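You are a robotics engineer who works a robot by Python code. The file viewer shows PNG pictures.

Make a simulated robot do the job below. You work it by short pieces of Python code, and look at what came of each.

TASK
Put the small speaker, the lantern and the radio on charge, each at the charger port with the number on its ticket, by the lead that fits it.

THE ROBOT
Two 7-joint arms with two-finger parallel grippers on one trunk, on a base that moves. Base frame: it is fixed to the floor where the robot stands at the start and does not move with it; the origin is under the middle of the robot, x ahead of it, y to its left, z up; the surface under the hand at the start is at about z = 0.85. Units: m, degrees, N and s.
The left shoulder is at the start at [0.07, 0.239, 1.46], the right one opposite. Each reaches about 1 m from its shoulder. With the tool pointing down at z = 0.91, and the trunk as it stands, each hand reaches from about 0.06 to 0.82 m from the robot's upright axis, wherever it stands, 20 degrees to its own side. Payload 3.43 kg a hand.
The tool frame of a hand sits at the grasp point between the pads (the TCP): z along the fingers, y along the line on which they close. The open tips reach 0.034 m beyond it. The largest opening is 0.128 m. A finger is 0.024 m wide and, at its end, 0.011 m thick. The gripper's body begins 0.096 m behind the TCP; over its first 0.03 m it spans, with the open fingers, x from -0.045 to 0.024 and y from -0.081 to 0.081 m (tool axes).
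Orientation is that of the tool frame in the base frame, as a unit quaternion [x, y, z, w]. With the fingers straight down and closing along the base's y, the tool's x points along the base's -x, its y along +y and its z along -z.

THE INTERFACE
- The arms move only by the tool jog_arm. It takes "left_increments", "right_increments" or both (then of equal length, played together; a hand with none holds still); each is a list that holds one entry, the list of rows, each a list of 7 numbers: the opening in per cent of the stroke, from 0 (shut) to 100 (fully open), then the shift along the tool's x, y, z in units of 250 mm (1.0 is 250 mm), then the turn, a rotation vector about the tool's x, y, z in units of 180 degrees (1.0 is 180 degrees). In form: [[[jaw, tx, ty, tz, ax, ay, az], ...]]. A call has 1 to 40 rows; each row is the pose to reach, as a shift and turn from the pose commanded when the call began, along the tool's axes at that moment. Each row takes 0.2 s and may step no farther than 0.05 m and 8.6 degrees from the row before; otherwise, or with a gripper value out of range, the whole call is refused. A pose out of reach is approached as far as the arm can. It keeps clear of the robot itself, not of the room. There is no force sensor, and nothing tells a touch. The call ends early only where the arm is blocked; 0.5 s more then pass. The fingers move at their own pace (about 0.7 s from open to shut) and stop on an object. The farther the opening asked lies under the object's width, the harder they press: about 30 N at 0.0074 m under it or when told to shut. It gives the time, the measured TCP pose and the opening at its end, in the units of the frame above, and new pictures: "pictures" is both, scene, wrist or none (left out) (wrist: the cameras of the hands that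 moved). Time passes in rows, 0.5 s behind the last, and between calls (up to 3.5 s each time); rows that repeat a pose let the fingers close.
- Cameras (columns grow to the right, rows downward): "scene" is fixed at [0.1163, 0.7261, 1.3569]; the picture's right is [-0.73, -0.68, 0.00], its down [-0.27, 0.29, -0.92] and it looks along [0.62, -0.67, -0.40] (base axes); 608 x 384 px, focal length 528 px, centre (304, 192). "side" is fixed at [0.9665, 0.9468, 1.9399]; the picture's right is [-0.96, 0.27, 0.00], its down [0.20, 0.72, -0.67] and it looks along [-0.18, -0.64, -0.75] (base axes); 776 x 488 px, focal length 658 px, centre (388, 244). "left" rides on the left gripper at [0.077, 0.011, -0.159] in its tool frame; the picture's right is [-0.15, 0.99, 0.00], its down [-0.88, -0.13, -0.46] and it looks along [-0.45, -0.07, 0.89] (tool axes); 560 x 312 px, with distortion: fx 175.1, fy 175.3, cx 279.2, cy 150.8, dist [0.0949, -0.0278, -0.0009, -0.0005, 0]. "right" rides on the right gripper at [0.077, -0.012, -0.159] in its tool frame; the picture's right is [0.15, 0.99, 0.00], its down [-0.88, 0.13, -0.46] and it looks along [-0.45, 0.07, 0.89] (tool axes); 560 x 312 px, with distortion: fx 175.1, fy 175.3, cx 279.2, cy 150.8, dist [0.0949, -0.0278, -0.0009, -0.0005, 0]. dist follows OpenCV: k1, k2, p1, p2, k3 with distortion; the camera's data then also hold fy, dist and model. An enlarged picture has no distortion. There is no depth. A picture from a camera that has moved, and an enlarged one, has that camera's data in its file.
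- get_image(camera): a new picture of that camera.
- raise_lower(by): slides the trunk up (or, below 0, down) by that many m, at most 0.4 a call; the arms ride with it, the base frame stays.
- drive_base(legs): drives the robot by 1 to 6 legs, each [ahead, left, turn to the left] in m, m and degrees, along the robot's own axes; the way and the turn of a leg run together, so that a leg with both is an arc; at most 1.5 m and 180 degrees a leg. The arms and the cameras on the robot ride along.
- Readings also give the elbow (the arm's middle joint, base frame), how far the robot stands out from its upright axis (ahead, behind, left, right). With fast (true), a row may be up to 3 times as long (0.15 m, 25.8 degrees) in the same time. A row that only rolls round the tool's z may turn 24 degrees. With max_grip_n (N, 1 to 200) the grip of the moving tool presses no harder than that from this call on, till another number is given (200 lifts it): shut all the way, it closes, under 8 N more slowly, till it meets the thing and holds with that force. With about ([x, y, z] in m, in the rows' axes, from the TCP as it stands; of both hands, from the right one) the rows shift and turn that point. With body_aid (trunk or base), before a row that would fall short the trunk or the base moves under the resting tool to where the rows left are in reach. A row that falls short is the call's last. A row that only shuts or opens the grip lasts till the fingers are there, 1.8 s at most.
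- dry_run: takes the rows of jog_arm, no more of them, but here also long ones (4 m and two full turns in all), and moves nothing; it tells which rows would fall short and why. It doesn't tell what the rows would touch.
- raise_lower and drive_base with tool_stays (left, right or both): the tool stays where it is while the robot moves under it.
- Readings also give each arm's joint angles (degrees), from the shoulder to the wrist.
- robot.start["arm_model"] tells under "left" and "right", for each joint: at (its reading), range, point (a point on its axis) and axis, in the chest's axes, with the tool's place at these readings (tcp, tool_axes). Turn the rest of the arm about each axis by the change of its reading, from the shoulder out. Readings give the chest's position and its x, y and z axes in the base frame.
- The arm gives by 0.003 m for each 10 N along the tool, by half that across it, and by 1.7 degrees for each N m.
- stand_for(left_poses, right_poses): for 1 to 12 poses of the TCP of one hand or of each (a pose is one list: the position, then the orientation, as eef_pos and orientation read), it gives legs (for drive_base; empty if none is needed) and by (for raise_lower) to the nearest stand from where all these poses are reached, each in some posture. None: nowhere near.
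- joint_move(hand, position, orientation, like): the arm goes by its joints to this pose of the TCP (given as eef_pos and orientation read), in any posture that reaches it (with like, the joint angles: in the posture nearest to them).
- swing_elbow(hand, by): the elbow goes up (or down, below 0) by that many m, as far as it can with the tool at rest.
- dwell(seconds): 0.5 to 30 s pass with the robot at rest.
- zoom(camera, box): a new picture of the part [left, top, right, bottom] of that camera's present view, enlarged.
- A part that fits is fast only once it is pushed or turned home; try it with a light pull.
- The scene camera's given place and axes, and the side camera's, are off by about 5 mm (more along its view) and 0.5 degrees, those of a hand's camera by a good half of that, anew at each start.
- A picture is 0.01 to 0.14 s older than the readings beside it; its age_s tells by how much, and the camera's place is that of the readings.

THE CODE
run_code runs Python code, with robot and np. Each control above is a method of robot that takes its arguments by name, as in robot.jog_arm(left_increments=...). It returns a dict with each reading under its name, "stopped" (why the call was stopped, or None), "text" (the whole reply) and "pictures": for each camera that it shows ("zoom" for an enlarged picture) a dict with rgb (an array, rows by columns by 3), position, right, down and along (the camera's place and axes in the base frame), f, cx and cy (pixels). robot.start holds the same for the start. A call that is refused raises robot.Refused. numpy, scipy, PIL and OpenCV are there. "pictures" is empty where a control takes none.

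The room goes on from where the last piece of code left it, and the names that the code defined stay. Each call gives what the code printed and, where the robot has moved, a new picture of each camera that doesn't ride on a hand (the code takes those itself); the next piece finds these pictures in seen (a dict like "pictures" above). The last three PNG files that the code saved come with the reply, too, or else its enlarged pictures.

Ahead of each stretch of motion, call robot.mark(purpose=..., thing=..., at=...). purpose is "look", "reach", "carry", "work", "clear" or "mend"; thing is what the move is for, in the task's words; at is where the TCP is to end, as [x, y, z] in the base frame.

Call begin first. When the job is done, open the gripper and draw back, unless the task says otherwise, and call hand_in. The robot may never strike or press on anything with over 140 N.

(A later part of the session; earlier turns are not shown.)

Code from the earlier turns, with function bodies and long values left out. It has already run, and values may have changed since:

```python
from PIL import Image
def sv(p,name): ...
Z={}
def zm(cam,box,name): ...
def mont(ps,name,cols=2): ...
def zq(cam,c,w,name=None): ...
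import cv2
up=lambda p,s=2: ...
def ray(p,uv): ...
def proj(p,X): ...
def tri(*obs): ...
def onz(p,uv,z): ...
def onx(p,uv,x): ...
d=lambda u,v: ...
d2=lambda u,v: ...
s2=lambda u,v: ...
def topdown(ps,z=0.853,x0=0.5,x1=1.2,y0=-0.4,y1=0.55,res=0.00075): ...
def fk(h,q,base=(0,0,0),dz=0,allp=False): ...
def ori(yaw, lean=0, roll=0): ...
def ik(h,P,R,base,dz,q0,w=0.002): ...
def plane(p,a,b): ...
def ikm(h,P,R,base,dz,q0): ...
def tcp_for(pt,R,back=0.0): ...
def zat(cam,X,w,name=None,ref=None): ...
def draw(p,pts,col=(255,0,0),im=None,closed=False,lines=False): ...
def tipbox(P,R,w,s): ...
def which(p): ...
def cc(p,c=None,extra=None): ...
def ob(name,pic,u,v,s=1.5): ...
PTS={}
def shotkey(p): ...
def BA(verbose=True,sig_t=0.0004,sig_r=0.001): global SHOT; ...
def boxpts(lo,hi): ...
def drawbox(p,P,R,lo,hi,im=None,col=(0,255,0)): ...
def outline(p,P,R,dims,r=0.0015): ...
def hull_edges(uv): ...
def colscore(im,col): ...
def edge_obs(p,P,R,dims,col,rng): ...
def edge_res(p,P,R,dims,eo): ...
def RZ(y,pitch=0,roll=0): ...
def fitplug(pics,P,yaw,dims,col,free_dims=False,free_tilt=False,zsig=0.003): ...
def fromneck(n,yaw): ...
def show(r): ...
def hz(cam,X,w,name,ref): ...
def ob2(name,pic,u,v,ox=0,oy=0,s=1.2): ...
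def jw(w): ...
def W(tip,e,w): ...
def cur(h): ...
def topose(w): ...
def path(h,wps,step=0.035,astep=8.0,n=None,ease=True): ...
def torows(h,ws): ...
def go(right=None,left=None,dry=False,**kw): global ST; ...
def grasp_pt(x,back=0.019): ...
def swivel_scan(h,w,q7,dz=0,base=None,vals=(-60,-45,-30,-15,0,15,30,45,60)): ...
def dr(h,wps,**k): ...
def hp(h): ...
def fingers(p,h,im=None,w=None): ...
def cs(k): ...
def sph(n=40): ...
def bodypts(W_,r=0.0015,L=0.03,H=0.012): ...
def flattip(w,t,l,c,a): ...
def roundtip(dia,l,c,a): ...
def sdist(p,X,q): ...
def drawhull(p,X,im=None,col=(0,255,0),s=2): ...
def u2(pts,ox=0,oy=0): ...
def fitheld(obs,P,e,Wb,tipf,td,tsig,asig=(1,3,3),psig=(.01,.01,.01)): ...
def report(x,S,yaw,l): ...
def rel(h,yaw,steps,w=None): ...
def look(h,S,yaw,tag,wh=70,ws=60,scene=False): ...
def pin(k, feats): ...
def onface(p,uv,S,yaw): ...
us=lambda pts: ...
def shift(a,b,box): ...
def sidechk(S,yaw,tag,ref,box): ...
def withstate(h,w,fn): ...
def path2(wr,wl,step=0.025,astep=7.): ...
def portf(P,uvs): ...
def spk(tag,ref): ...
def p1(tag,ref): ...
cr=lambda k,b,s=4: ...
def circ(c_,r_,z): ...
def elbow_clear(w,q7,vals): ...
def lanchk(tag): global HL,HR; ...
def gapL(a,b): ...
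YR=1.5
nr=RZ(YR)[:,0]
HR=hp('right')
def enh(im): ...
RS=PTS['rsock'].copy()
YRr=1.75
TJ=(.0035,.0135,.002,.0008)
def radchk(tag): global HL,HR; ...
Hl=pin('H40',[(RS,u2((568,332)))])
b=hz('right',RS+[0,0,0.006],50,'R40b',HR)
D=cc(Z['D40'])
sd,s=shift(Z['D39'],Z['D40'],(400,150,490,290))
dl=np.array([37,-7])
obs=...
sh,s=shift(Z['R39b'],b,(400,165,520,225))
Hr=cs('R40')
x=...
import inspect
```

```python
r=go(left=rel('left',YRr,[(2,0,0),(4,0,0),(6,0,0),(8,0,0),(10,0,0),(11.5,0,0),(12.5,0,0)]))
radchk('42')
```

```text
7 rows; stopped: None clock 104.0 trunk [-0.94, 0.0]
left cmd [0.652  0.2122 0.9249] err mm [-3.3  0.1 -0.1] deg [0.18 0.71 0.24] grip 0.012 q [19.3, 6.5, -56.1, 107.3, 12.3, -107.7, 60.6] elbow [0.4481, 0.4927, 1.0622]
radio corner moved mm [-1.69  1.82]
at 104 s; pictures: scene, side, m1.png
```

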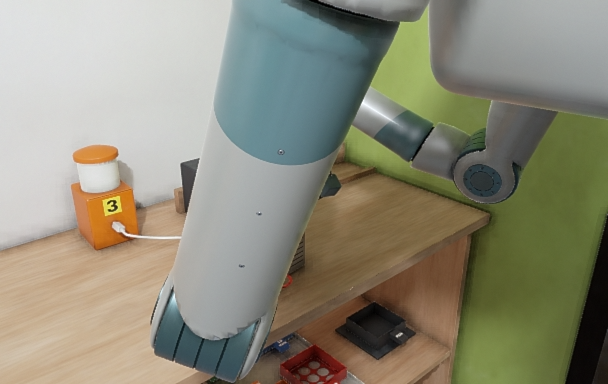

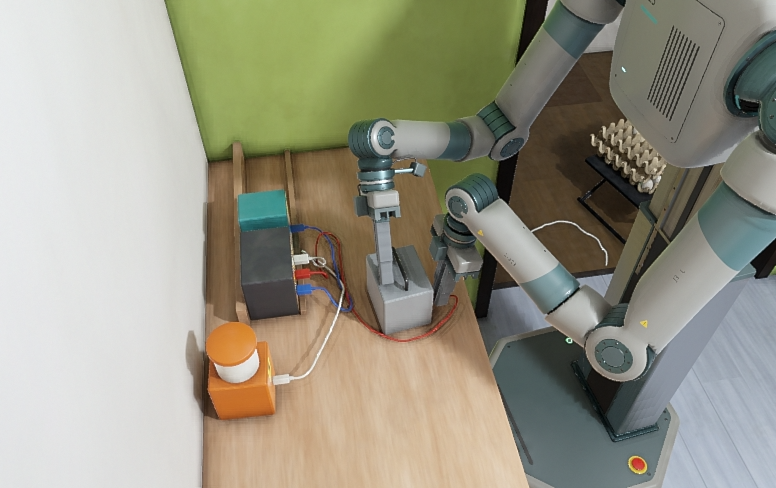

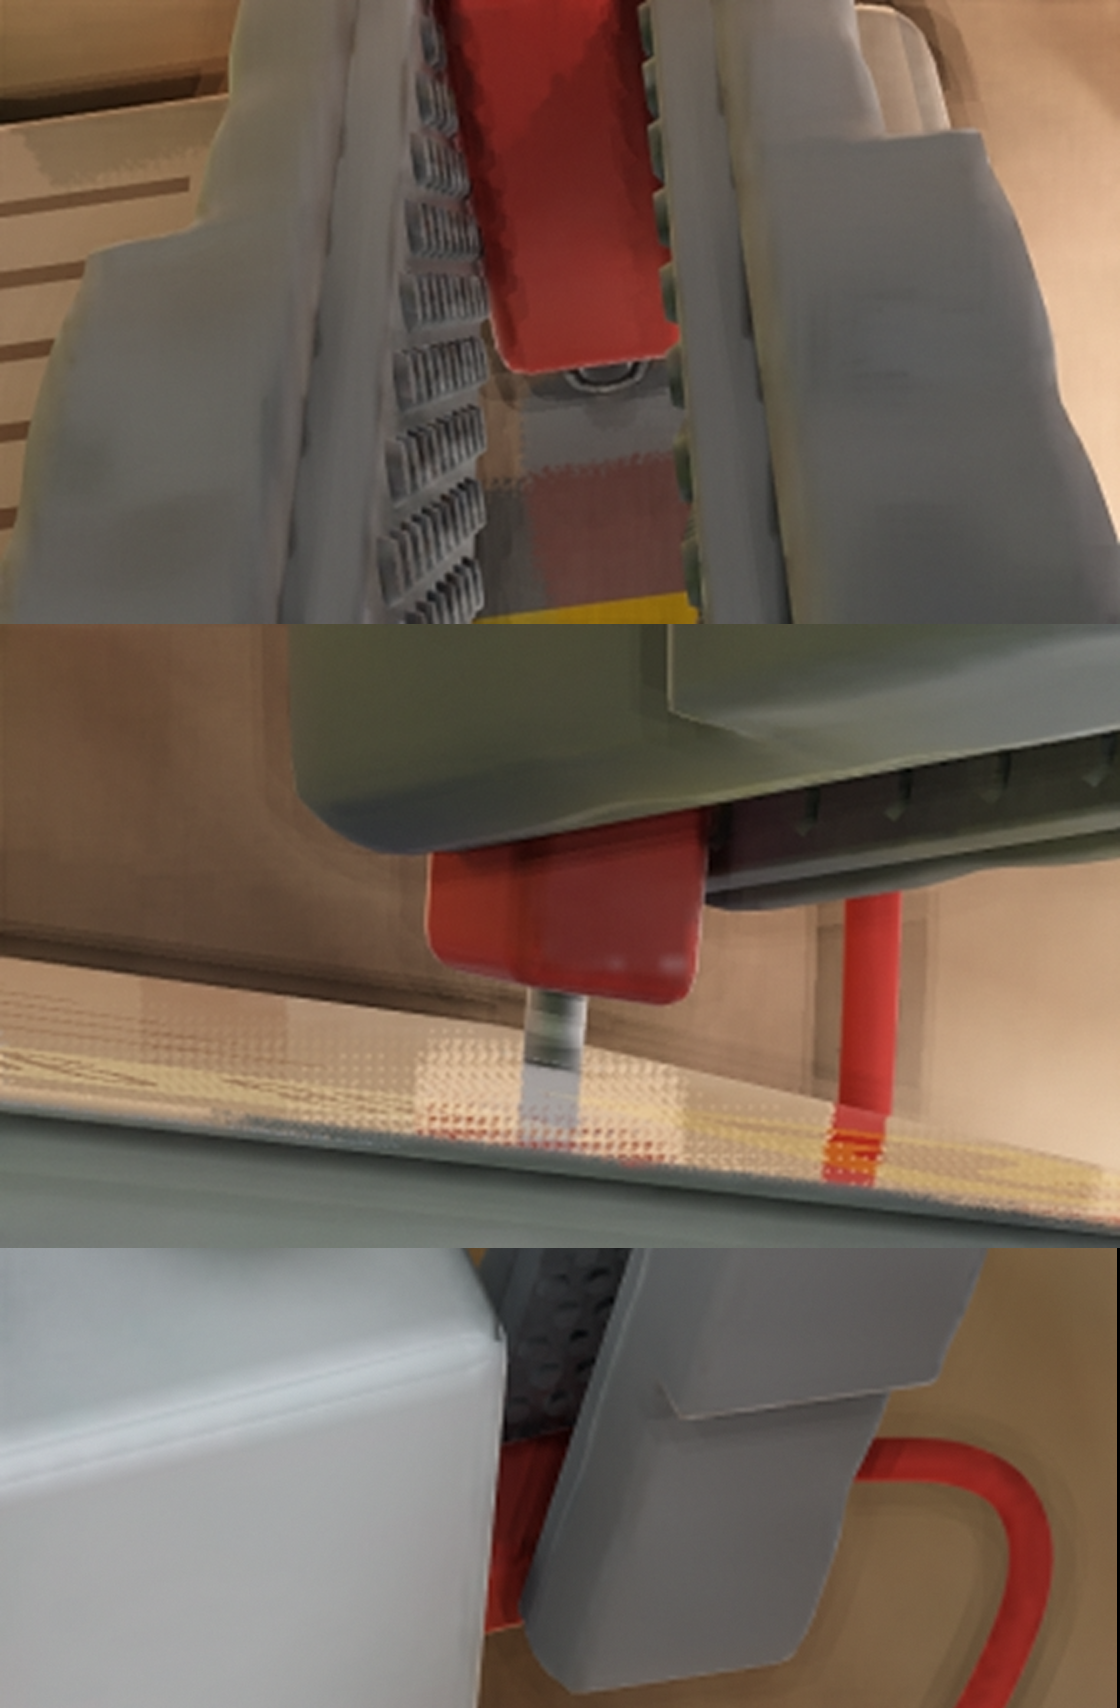

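```python
rl=rel('left',YRr,[(0,0,0),(2,0.2,0),(4,0.4,0),(5,0.5,0),(6,0.6,0)])
rr=rel('right',YRr,[(0,0,-2),(-0.5,0,-2.5),(-0.5,0,-2.5),(-0.5,0,-2.5),(-0.5,0,-2.5)])
r=go(left=rl,right=rr)
radchk('43')
```

```text
5 rows; stopped: None clock 105.2 trunk [-0.94, 0.0]
right cmd [0.7541 0.1851 0.9812] err mm [ 2.3 -2.  12.3] deg [ 0.78 -0.48 -0.4 ] grip 0.0002 q [15.7, 7.8, -15.5, 103.1, 47.3, -95.1, 28.8] elbow [0.4361, -0.0577, 1.0585]
left cmd [0.658  0.213  0.9249] err mm [-5.1 -0.1 -1.2] deg [0.2  0.83 0.01] grip 0.012 q [19.8, 6.4, -55.8, 106.6, 12.7, -107.4, 60.1] elbow [0.4481, 0.4892, 1.0617]
radio corner moved mm [-2.53  2.63]
at 105 s; pictures: scene, side, m1.png
```

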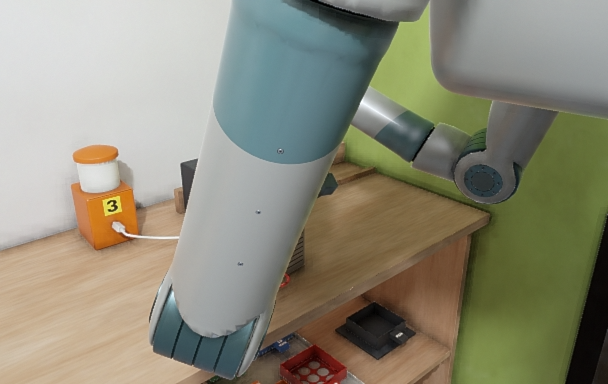

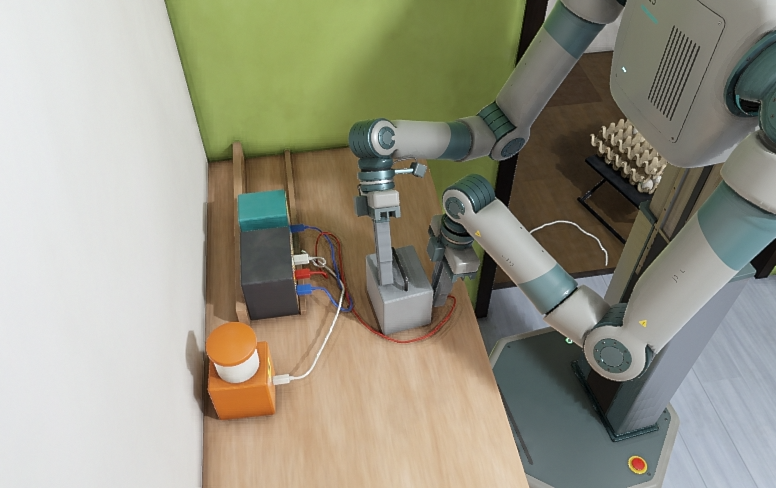

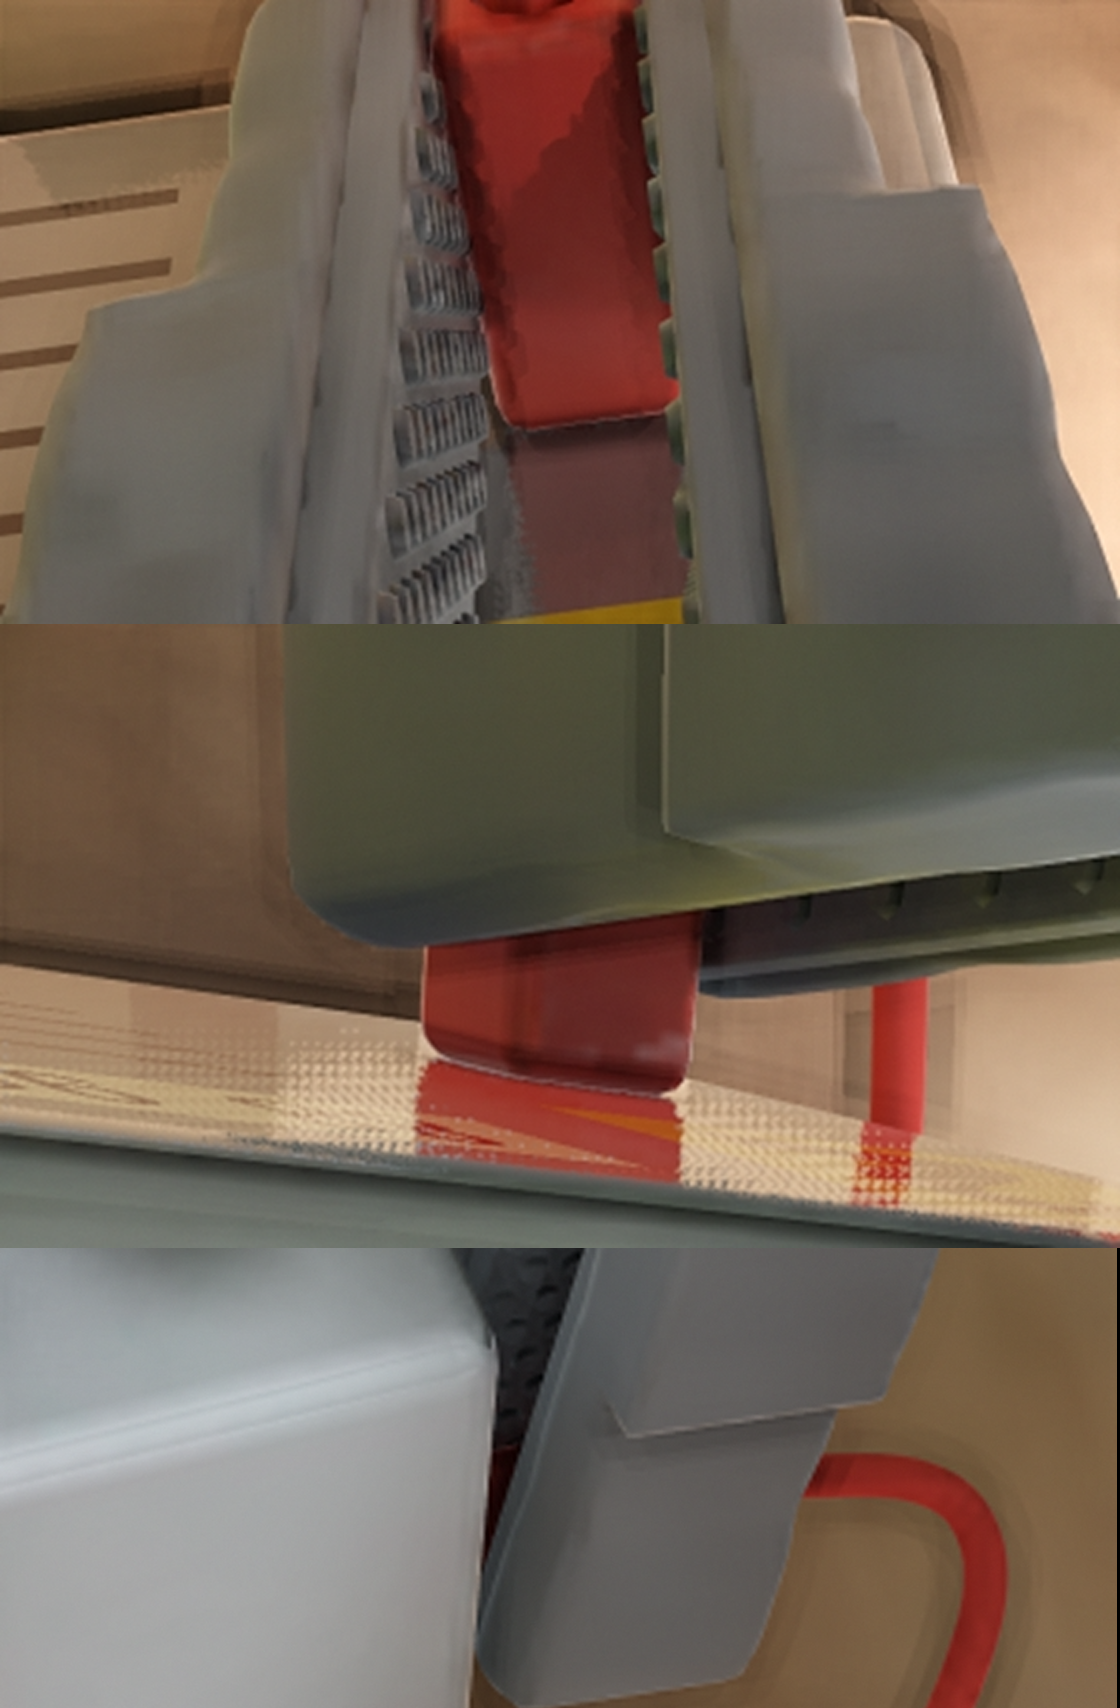

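```python
a=hz('right',np.array(RS)+np.array([0.002,0.001,0.004]),0.03,'Rz43',hp('right')) if False else None
import inspect
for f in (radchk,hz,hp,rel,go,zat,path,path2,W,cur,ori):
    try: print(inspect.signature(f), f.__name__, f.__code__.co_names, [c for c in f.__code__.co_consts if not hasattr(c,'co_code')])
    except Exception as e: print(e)
print(Z['R43'].keys())
```

```text
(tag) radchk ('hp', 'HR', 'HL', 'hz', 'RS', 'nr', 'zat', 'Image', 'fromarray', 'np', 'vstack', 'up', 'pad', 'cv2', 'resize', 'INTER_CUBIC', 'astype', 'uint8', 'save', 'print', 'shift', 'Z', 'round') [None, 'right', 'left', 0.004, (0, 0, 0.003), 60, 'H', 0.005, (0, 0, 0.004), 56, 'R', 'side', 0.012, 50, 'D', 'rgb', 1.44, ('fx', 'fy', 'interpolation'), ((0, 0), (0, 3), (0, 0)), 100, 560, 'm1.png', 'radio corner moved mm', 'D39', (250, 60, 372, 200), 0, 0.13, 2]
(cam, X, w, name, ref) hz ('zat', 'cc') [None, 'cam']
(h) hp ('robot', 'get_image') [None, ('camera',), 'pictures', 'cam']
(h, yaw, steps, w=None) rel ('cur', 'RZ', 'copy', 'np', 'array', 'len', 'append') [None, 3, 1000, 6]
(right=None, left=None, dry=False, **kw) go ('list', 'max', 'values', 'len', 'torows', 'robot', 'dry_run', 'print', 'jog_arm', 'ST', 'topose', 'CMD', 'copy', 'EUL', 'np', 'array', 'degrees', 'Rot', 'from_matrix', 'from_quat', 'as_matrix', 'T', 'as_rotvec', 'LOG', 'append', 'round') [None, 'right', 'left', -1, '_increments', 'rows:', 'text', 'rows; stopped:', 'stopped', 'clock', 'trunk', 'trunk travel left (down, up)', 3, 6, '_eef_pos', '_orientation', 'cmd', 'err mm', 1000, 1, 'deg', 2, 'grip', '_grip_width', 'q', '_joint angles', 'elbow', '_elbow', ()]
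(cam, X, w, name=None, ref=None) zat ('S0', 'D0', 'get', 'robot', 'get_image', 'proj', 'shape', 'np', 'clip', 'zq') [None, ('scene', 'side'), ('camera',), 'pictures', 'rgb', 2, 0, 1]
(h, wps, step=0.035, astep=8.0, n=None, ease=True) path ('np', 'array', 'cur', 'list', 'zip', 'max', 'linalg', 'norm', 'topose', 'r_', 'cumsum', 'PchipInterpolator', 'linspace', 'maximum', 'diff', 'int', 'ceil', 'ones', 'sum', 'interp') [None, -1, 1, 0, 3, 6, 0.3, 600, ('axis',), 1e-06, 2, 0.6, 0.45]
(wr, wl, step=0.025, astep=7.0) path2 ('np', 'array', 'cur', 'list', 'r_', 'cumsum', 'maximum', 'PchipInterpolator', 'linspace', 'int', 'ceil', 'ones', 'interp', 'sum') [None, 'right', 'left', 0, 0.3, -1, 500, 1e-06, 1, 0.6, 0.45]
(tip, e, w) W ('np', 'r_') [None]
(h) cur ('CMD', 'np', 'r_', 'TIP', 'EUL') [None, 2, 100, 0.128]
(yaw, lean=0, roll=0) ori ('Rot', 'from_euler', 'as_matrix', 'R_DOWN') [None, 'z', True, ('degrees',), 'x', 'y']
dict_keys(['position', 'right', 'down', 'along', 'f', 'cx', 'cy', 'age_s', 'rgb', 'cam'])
at 105 s; pictures: none, as the robot has not moved
```

```python
HR=hp('right')
a=hz('right',np.array(RS)+np.array([0.002,0.001,0.003]),28,'Rz43',HR)
Image.fromarray(up(Z['Rz43'])).save('m1.png')
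print(Z['Rz43']['rgb'].shape, Z['Rz43']['f'])
```

```text
(312, 560, 3) 2457.9
at 105 s; pictures: m1.png
```

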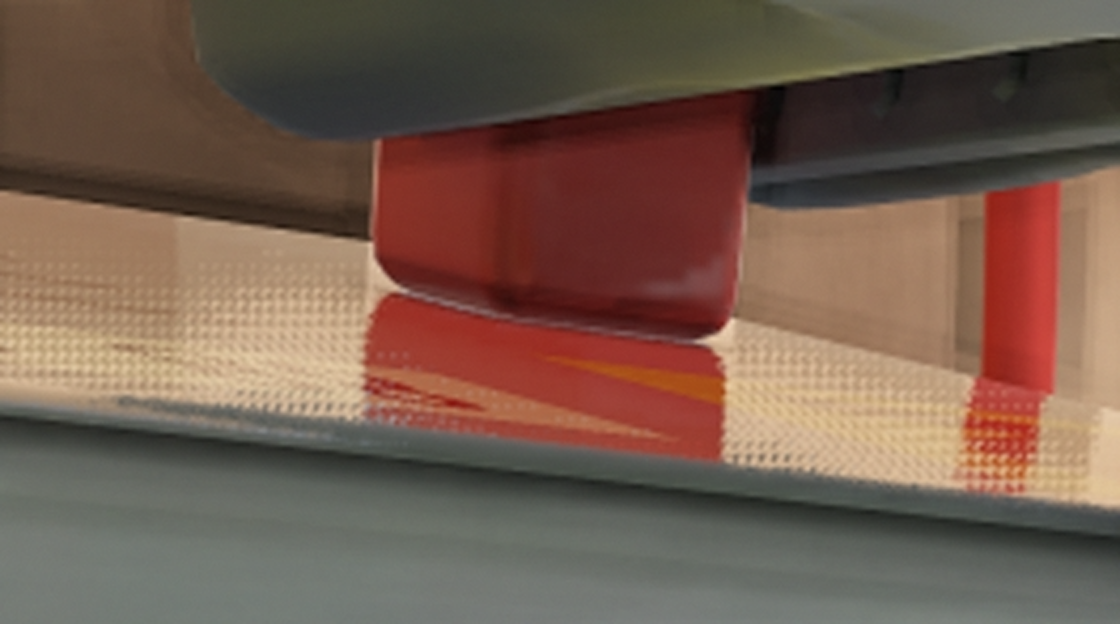

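```python
r=go(left=rel('left',YRr,[(1.3,0.1,0)]))
radchk('44')
HR=hp('right')
a=hz('right',np.array(RS)+np.array([0.002,0.001,0.003]),28,'Rz44',HR)
Image.fromarray(np.vstack([up(Z['Rz43']),up(Z['Rz44']),up(Z['H44'])])).save('m1.png')
```

```text
1 rows; stopped: None clock 105.8 trunk [-0.94, 0.0]
left cmd [0.6593 0.2131 0.9249] err mm [-3.3 -1.5 -0.4] deg [0.43 0.94 0.03] grip 0.012 q [19.9, 6.3, -55.7, 106.4, 12.8, -107.5, 60.1] elbow [0.454, 0.4888, 1.0644]
radio corner moved mm [-3.34  2.97]
at 106 s; pictures: scene, side, m1.png
```

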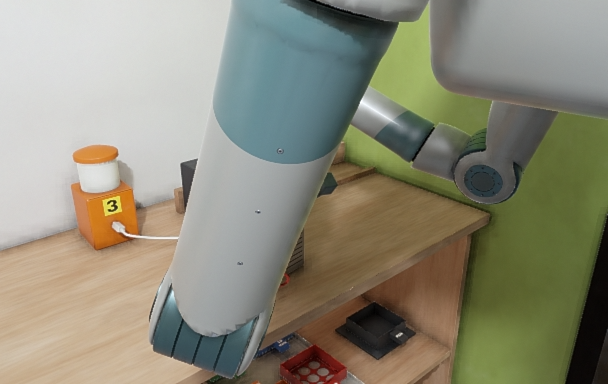

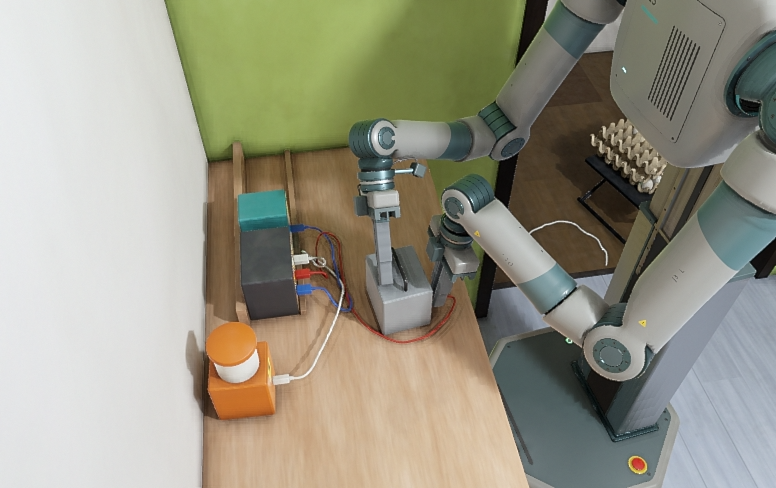

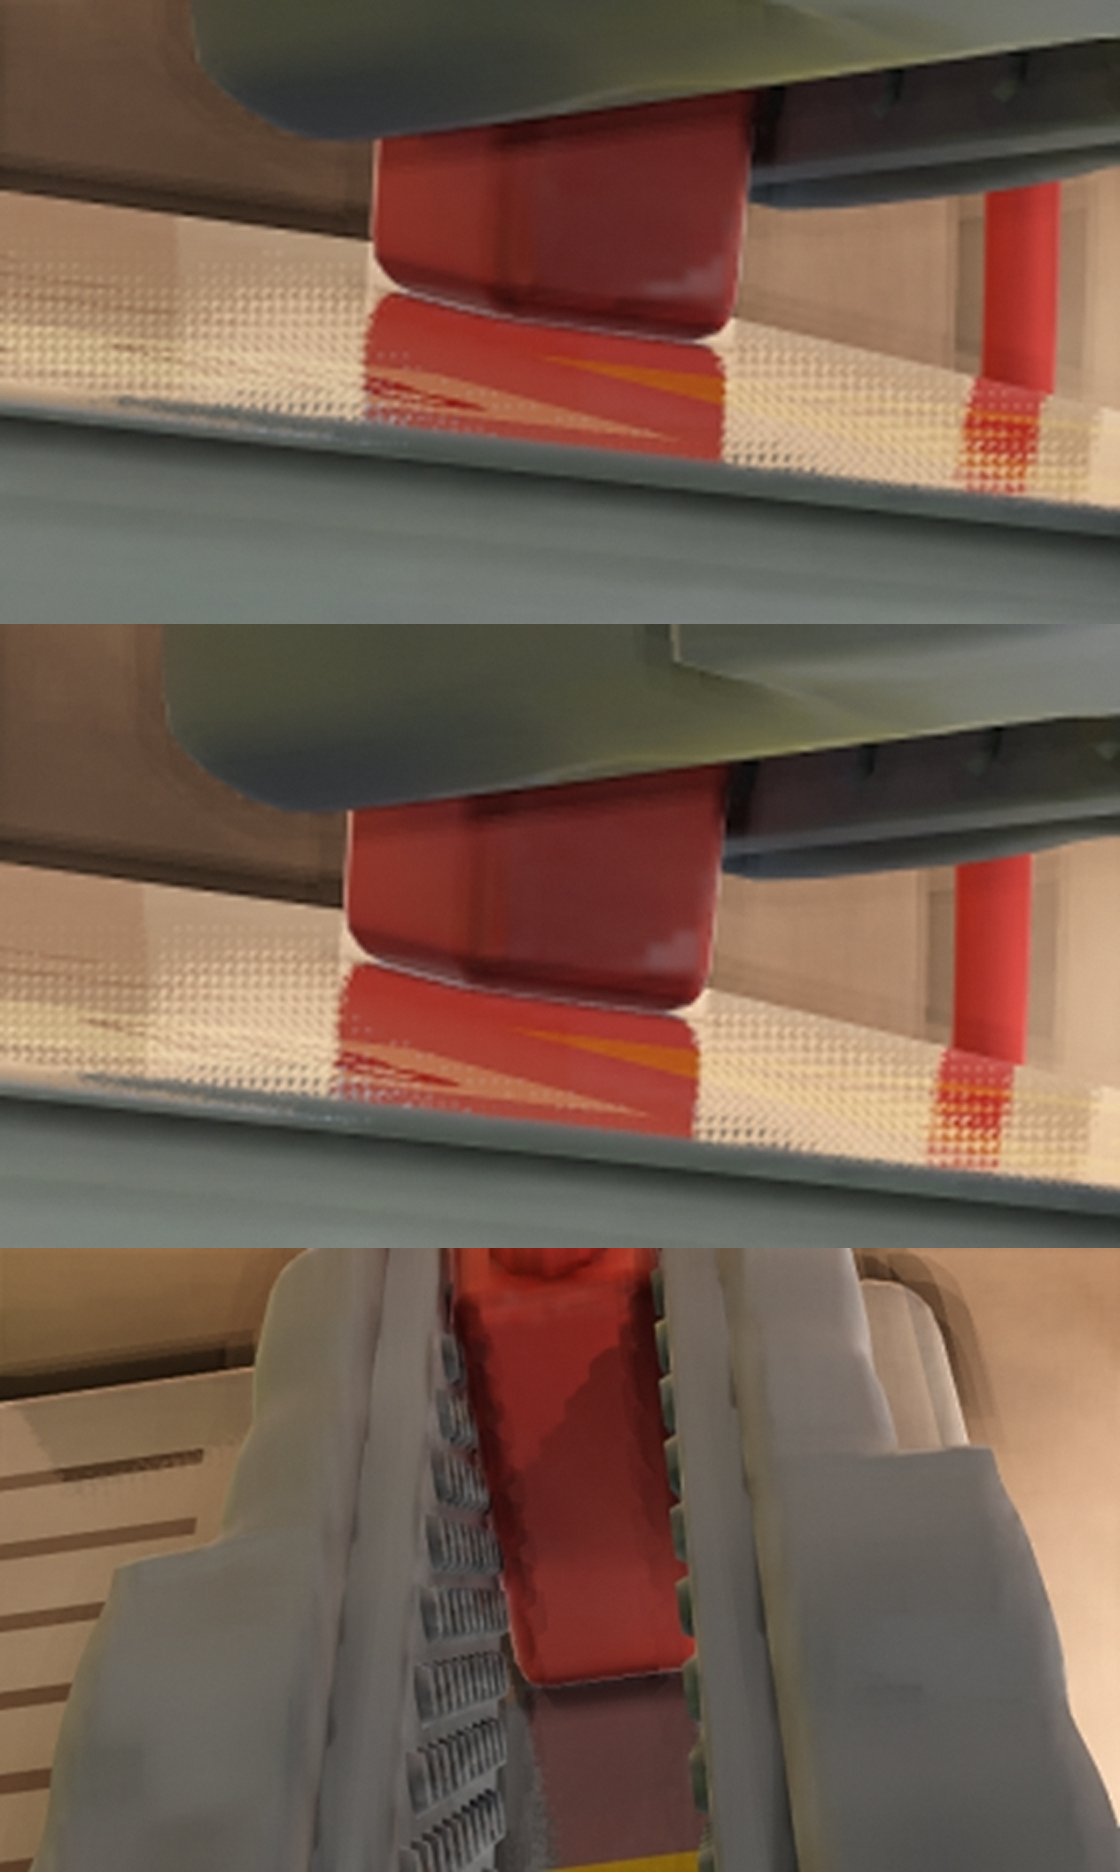

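```python
robot.mark(purpose='work',thing='light pull on the red plug in the radio',at=[0.653,0.213,0.925])
r=go(left=rel('left',YRr,[(-3,0,0),(-5.2,0,0),(-6.0,0,0)]))
radchk('45')
HR=hp('right')
a=hz('right',np.array(RS)+np.array([0.002,0.001,0.003]),28,'Rz45',HR)
Image.fromarray(np.vstack([up(Z['Rz44']),up(Z['Rz45']),up(Z['H45'])])).save('m1.png')
```

```text
3 rows; stopped: None clock 106.6 trunk [-0.94, 0.0]
left cmd [0.6533 0.2129 0.9249] err mm [ 2.7 -1.2 -0.7] deg [0.2  0.36 0.13] grip 0.012 q [19.6, 6.5, -55.9, 107.0, 12.2, -107.2, 60.2] elbow [0.4516, 0.4918, 1.0617]
radio corner moved mm [-3.53  2.94]
at 107 s; pictures: scene, side, m1.png
```

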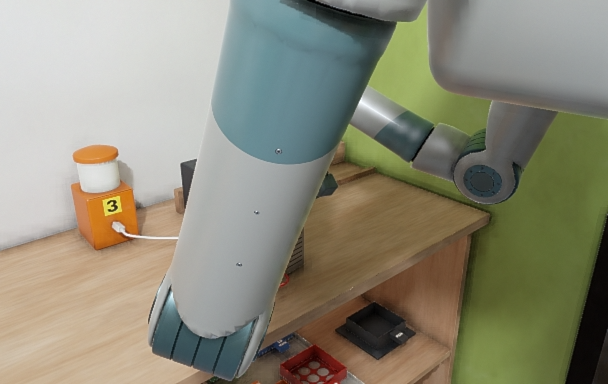

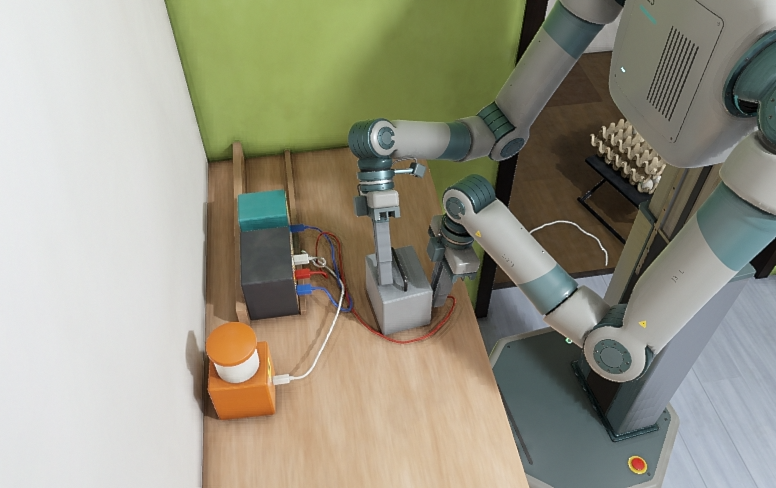

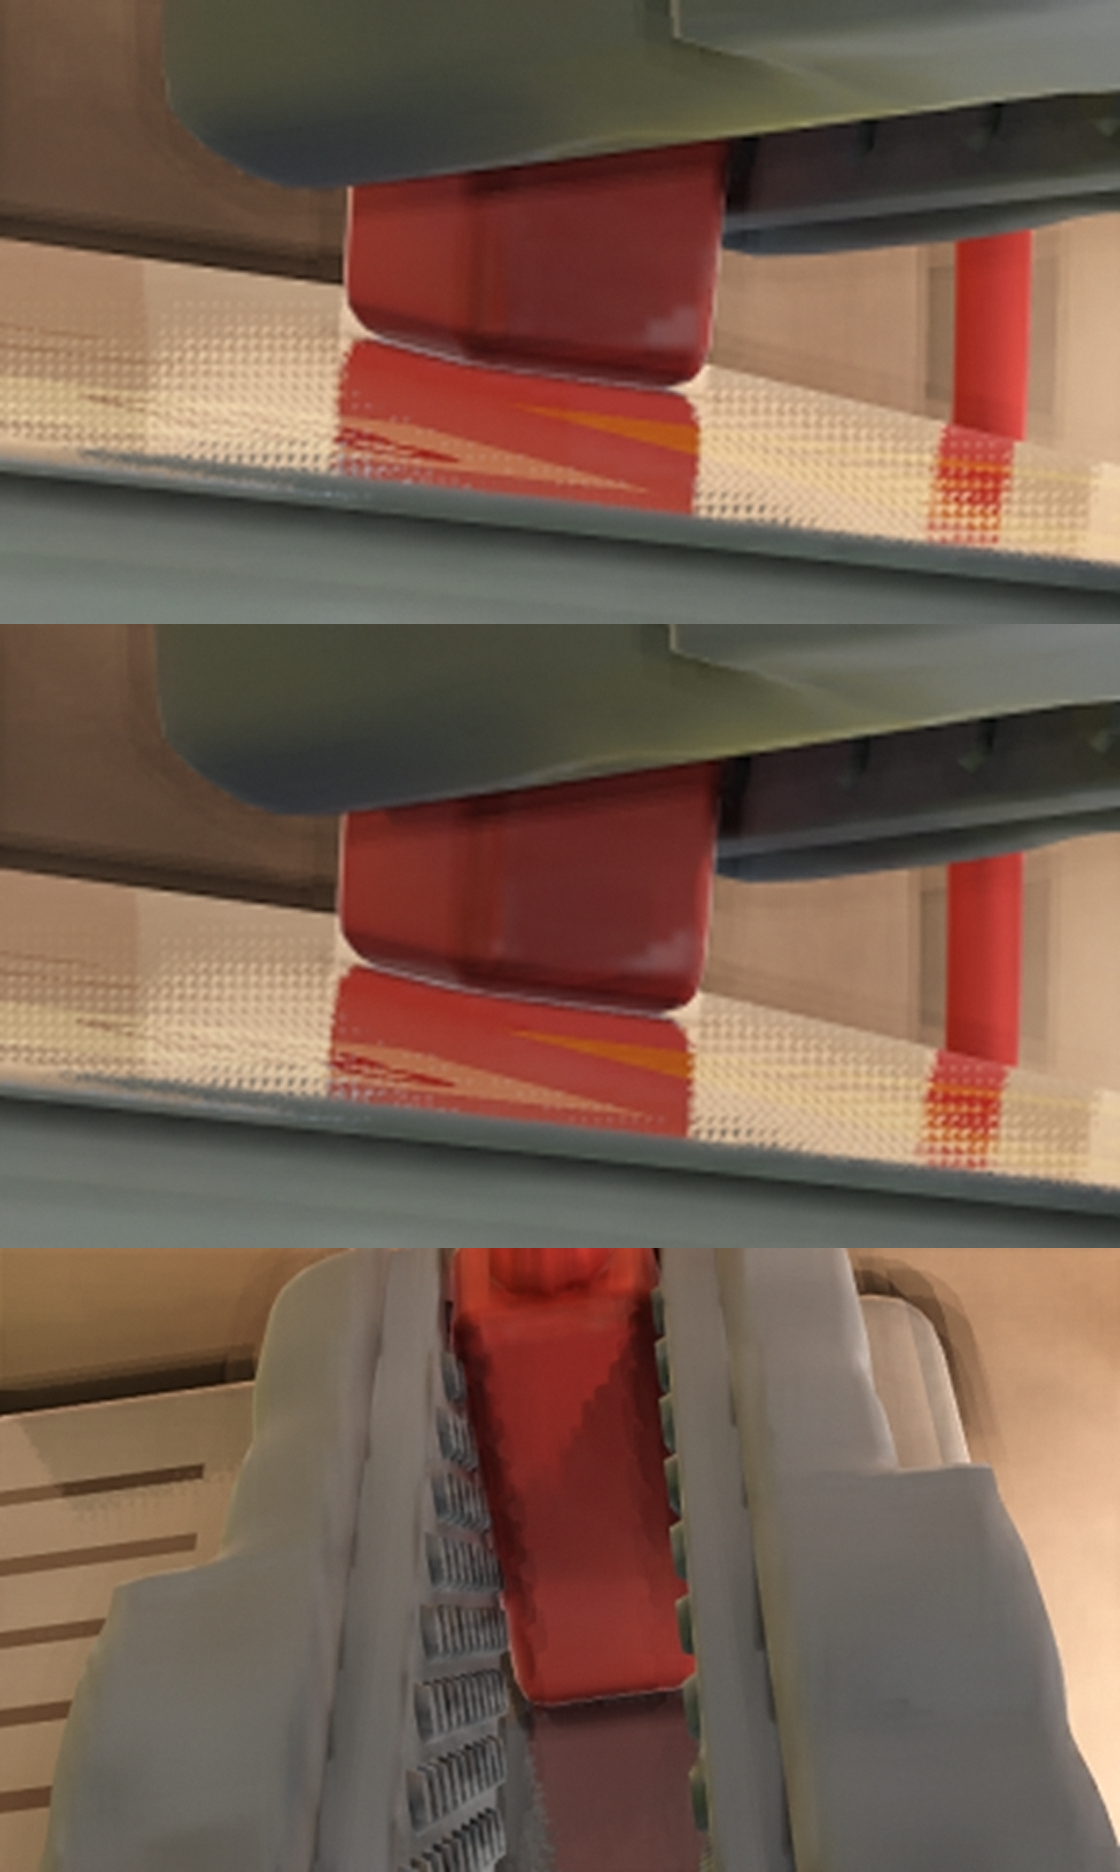

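```python
cl=cur('left'); cr=cur('right'); print(cl,cr)
zl=ori(*cl[3:6])[:,2]
tl=cl[:3]; tr=cr[:3]
wl=[W(tl-0.03*zl,cl[3:6],0.026),
    W(tl-0.075*zl+np.array([0,0.015,0]),(1.5,15,0),0.04),
    W((0.650,0.30,1.03),(5,25,0),0.09),
    W((0.665,0.39,1.07),(8,32,0),0.128)]
wr=[W(tr+np.array([0,0,0.035]),cr[3:6],0.0),
    W(tr+np.array([0,-0.01,0.085]),(1.5,6,36),0.01),
    W((0.745,0.10,1.075),(0,13,28),0.07),
    W((0.715,0.02,1.085),(-2,22,18),0.128)]
o1=cl.copy(); o1[6]=0.026
rr_,rl_=withstate('left',o1,lambda: path2(wr,wl,step=0.03))
print(len(rr_),len(rl_))
for a_,b_ in zip(rr_,rl_): print(np.round(a_,3),np.round(b_,3))
RL=[o1]+list(rl_); RR=[cr.copy()]+list(rr_)
go(left=RL,right=RR,dry=True)
```

```text
[ 0.6592  0.2131  0.8914  1.5    10.      0.      0.    ] [ 0.7565  0.206   0.9545  1.5     5.     38.      0.    ]
11 11
[ 0.756  0.206  0.972  1.5    5.    38.     0.   ] [ 0.657  0.213  0.906  1.5   10.     0.     0.026]
[ 0.756  0.205  1.001  1.5    5.061 37.867  0.001] [ 0.652  0.214  0.93   1.5   10.382  0.     0.027]
[ 0.756  0.2    1.029  1.5    5.597 36.754  0.006] [ 0.647  0.222  0.954  1.5   13.321  0.     0.035]
[ 0.756  0.186  1.049  1.414  6.756 34.916  0.017] [ 0.646  0.237  0.979  1.722 16.868  0.     0.047]
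[ 0.753  0.159  1.061  1.032  8.581 32.801  0.034] [ 0.647  0.256  0.998  2.681 19.803  0.     0.062]
[ 0.75   0.131  1.069  0.564 10.559 30.666  0.051] [ 0.648  0.276  1.014  3.797 22.305  0.     0.075]
[ 0.745  0.102  1.075  0.04  12.819 28.203  0.069] [ 0.65   0.298  1.029  4.924 24.81   0.     0.089]
[ 0.739  0.076  1.079 -0.515 15.35  25.363  0.087] [ 0.653  0.324  1.043  5.904 27.263  0.     0.102]
[ 0.73   0.052  1.083 -1.104 18.    22.416  0.104] [ 0.657  0.35   1.056  6.806 29.409  0.     0.113]
[ 0.72   0.029  1.085 -1.717 20.741 19.386  0.121] [ 0.662  0.378  1.066  7.643 31.26   0.     0.124]
[ 0.715  0.02   1.085 -2.    22.    18.     0.128] [ 0.665  0.39   1.07   8.    32.     0.     0.128]
12 rows: left hand would fall short: row 11, 12 (row 11: joint 4 at its end (1 is at the shoulder); short by 0.01 m and 1.0 degrees; the last pose is in reach with the trunk moved by -0.35 m; with body_aid the robot looks for a place from which the rows are in reach)
at 107 s; pictures: scene, side
```

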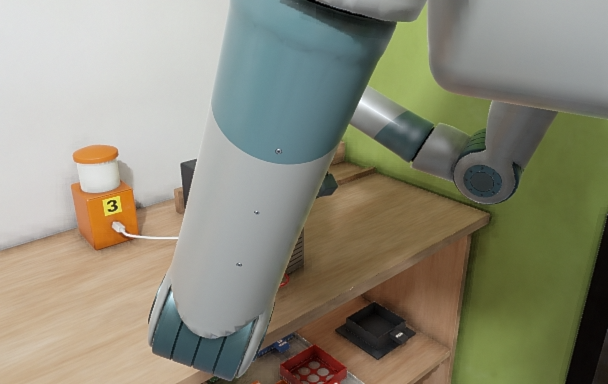

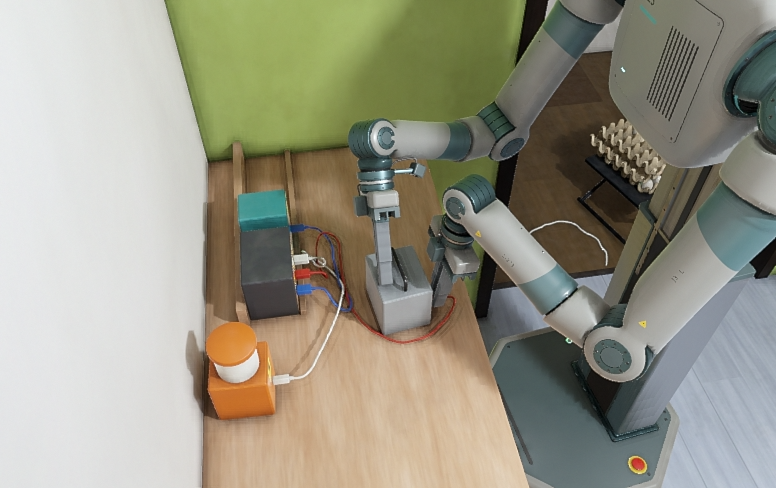

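```python
wl=[W(tl-0.03*zl,cl[3:6],0.026),
    W(tl-0.075*zl+np.array([0,0.015,0]),(1.5,15,0),0.04),
    W((0.660,0.31,1.02),(5,21,0),0.09),
    W((0.690,0.41,1.05),(8,25,0),0.128)]
wr=[W(tr+np.array([0,0,0.035]),cr[3:6],0.0),
    W(tr+np.array([0,-0.01,0.085]),(1.5,6,36),0.01),
    W((0.745,0.13,1.075),(1.5,12,30),0.07),
    W((0.715,0.07,1.10),(1.5,18,24),0.128)]
rr_,rl_=withstate('left',o1,lambda: path2(wr,wl,step=0.03))
RL=[o1]+list(rl_); RR=[cr.copy()]+list(rr_)
import io,contextlib
buf=io.StringIO()
with contextlib.redirect_stdout(buf): go(left=RL,right=RR,dry=True)
print(buf.getvalue())
if 'fall short' not in buf.getvalue() or 'no row' in buf.getvalue().lower():
    pL=np.array(RL[-1][:3])-0.034*ori(*RL[-1][3:6])[:,2]
    robot.mark(purpose='clear',thing='red plug and radio',at=[round(float(v),3) for v in pL])
    r=go(left=RL,right=RR)
```

```text
12 rows: every row is in reach

12 rows; stopped: None clock 110.8 trunk [-0.94, 0.0]
right cmd [0.7048 0.0566 1.1295] err mm [-1.1  1.2 -0.5] deg [0.18 0.   0.13] grip 0.1276 q [21.6, 35.0, -23.4, 135.2, 53.6, -99.2, 56.9] elbow [0.4505, -0.2441, 1.136]
left cmd [0.6758 0.408  1.0808] err mm [-0.4 -1.1 -0.6] deg [ 0.22 -0.1   0.03] grip 0.128 q [47.3, 40.3, -74.9, 139.4, 32.0, -106.3, 91.5] elbow [0.5474, 0.7249, 1.229]
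at 111 s; pictures: scene, side
```

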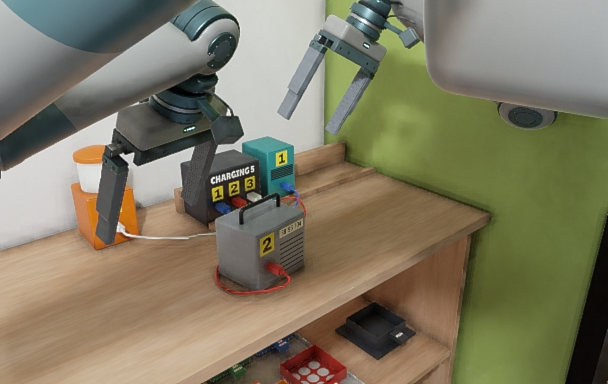

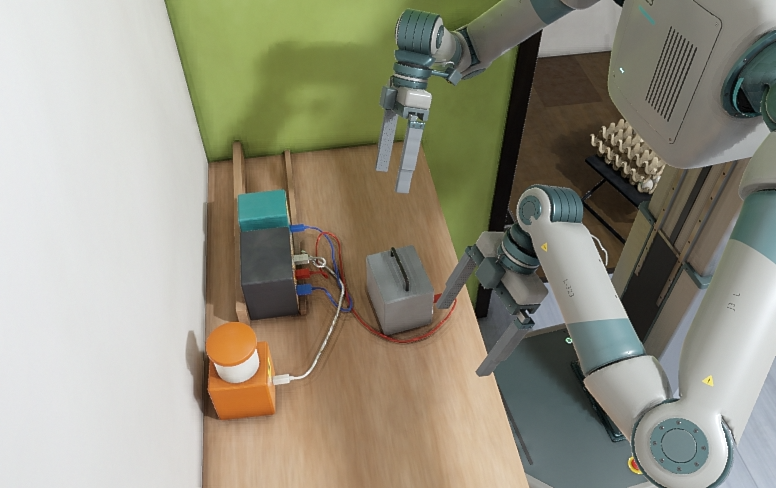

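```python
HR=hp('right'); HL=hp('left')
def u(n):
    im=Z[n]['rgb']; s=760/im.shape[1]
    im=cv2.resize(im,None,fx=s,fy=s,interpolation=cv2.INTER_CUBIC)
    out=np.zeros((480,760,3),np.uint8); h=min(480,im.shape[0]); out[:h]=im[:h,:760]; return out
P2=np.array(PTS['P2']); SS=np.array(PTS['ssock']); LS=np.array(PTS['lsock']); R2=np.array(RS)+[0.003,0.002,0]
zat('side',P2+[-0.015,0,0],100,'f1'); zat('side',SS+[-0.01,0,0],60,'f2'); zat('side',LS+[-0.01,0,0],60,'f3'); zat('scene',R2+[-0.01,0,0],70,'f4')
hz('right',P2+[-0.01,0,0.01],110,'f5',HR); hz('right',SS+[-0.01,0,0.0],60,'f6',HR); hz('left',LS+[-0.01,0,0],50,'f7',HL); hz('left',R2+[-0.01,0,0],60,'f8',HL)
Image.fromarray(np.vstack([np.hstack([u('f1'),u('f5')]),np.hstack([u('f2'),u('f6')])])).save('m1.png')
Image.fromarray(np.vstack([np.hstack([u('f3'),u('f7')]),np.hstack([u('f4'),u('f8')])])).save('m2.png')
zat('scene',np.array([0.85,0.12,0.92]),280,'f9'); zat('side',np.array([0.83,0.13,0.89]),380,'f10')
Image.fromarray(np.vstack([cv2.resize(Z['f9']['rgb'],(1216,768),interpolation=cv2.INTER_CUBIC),cv2.resize(Z['f10']['rgb'],(1216,765),interpolation=cv2.INTER_CUBIC)])).save('m3.png')
```

```text
at 111 s; pictures: m1.png, m2.png, m3.png
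```

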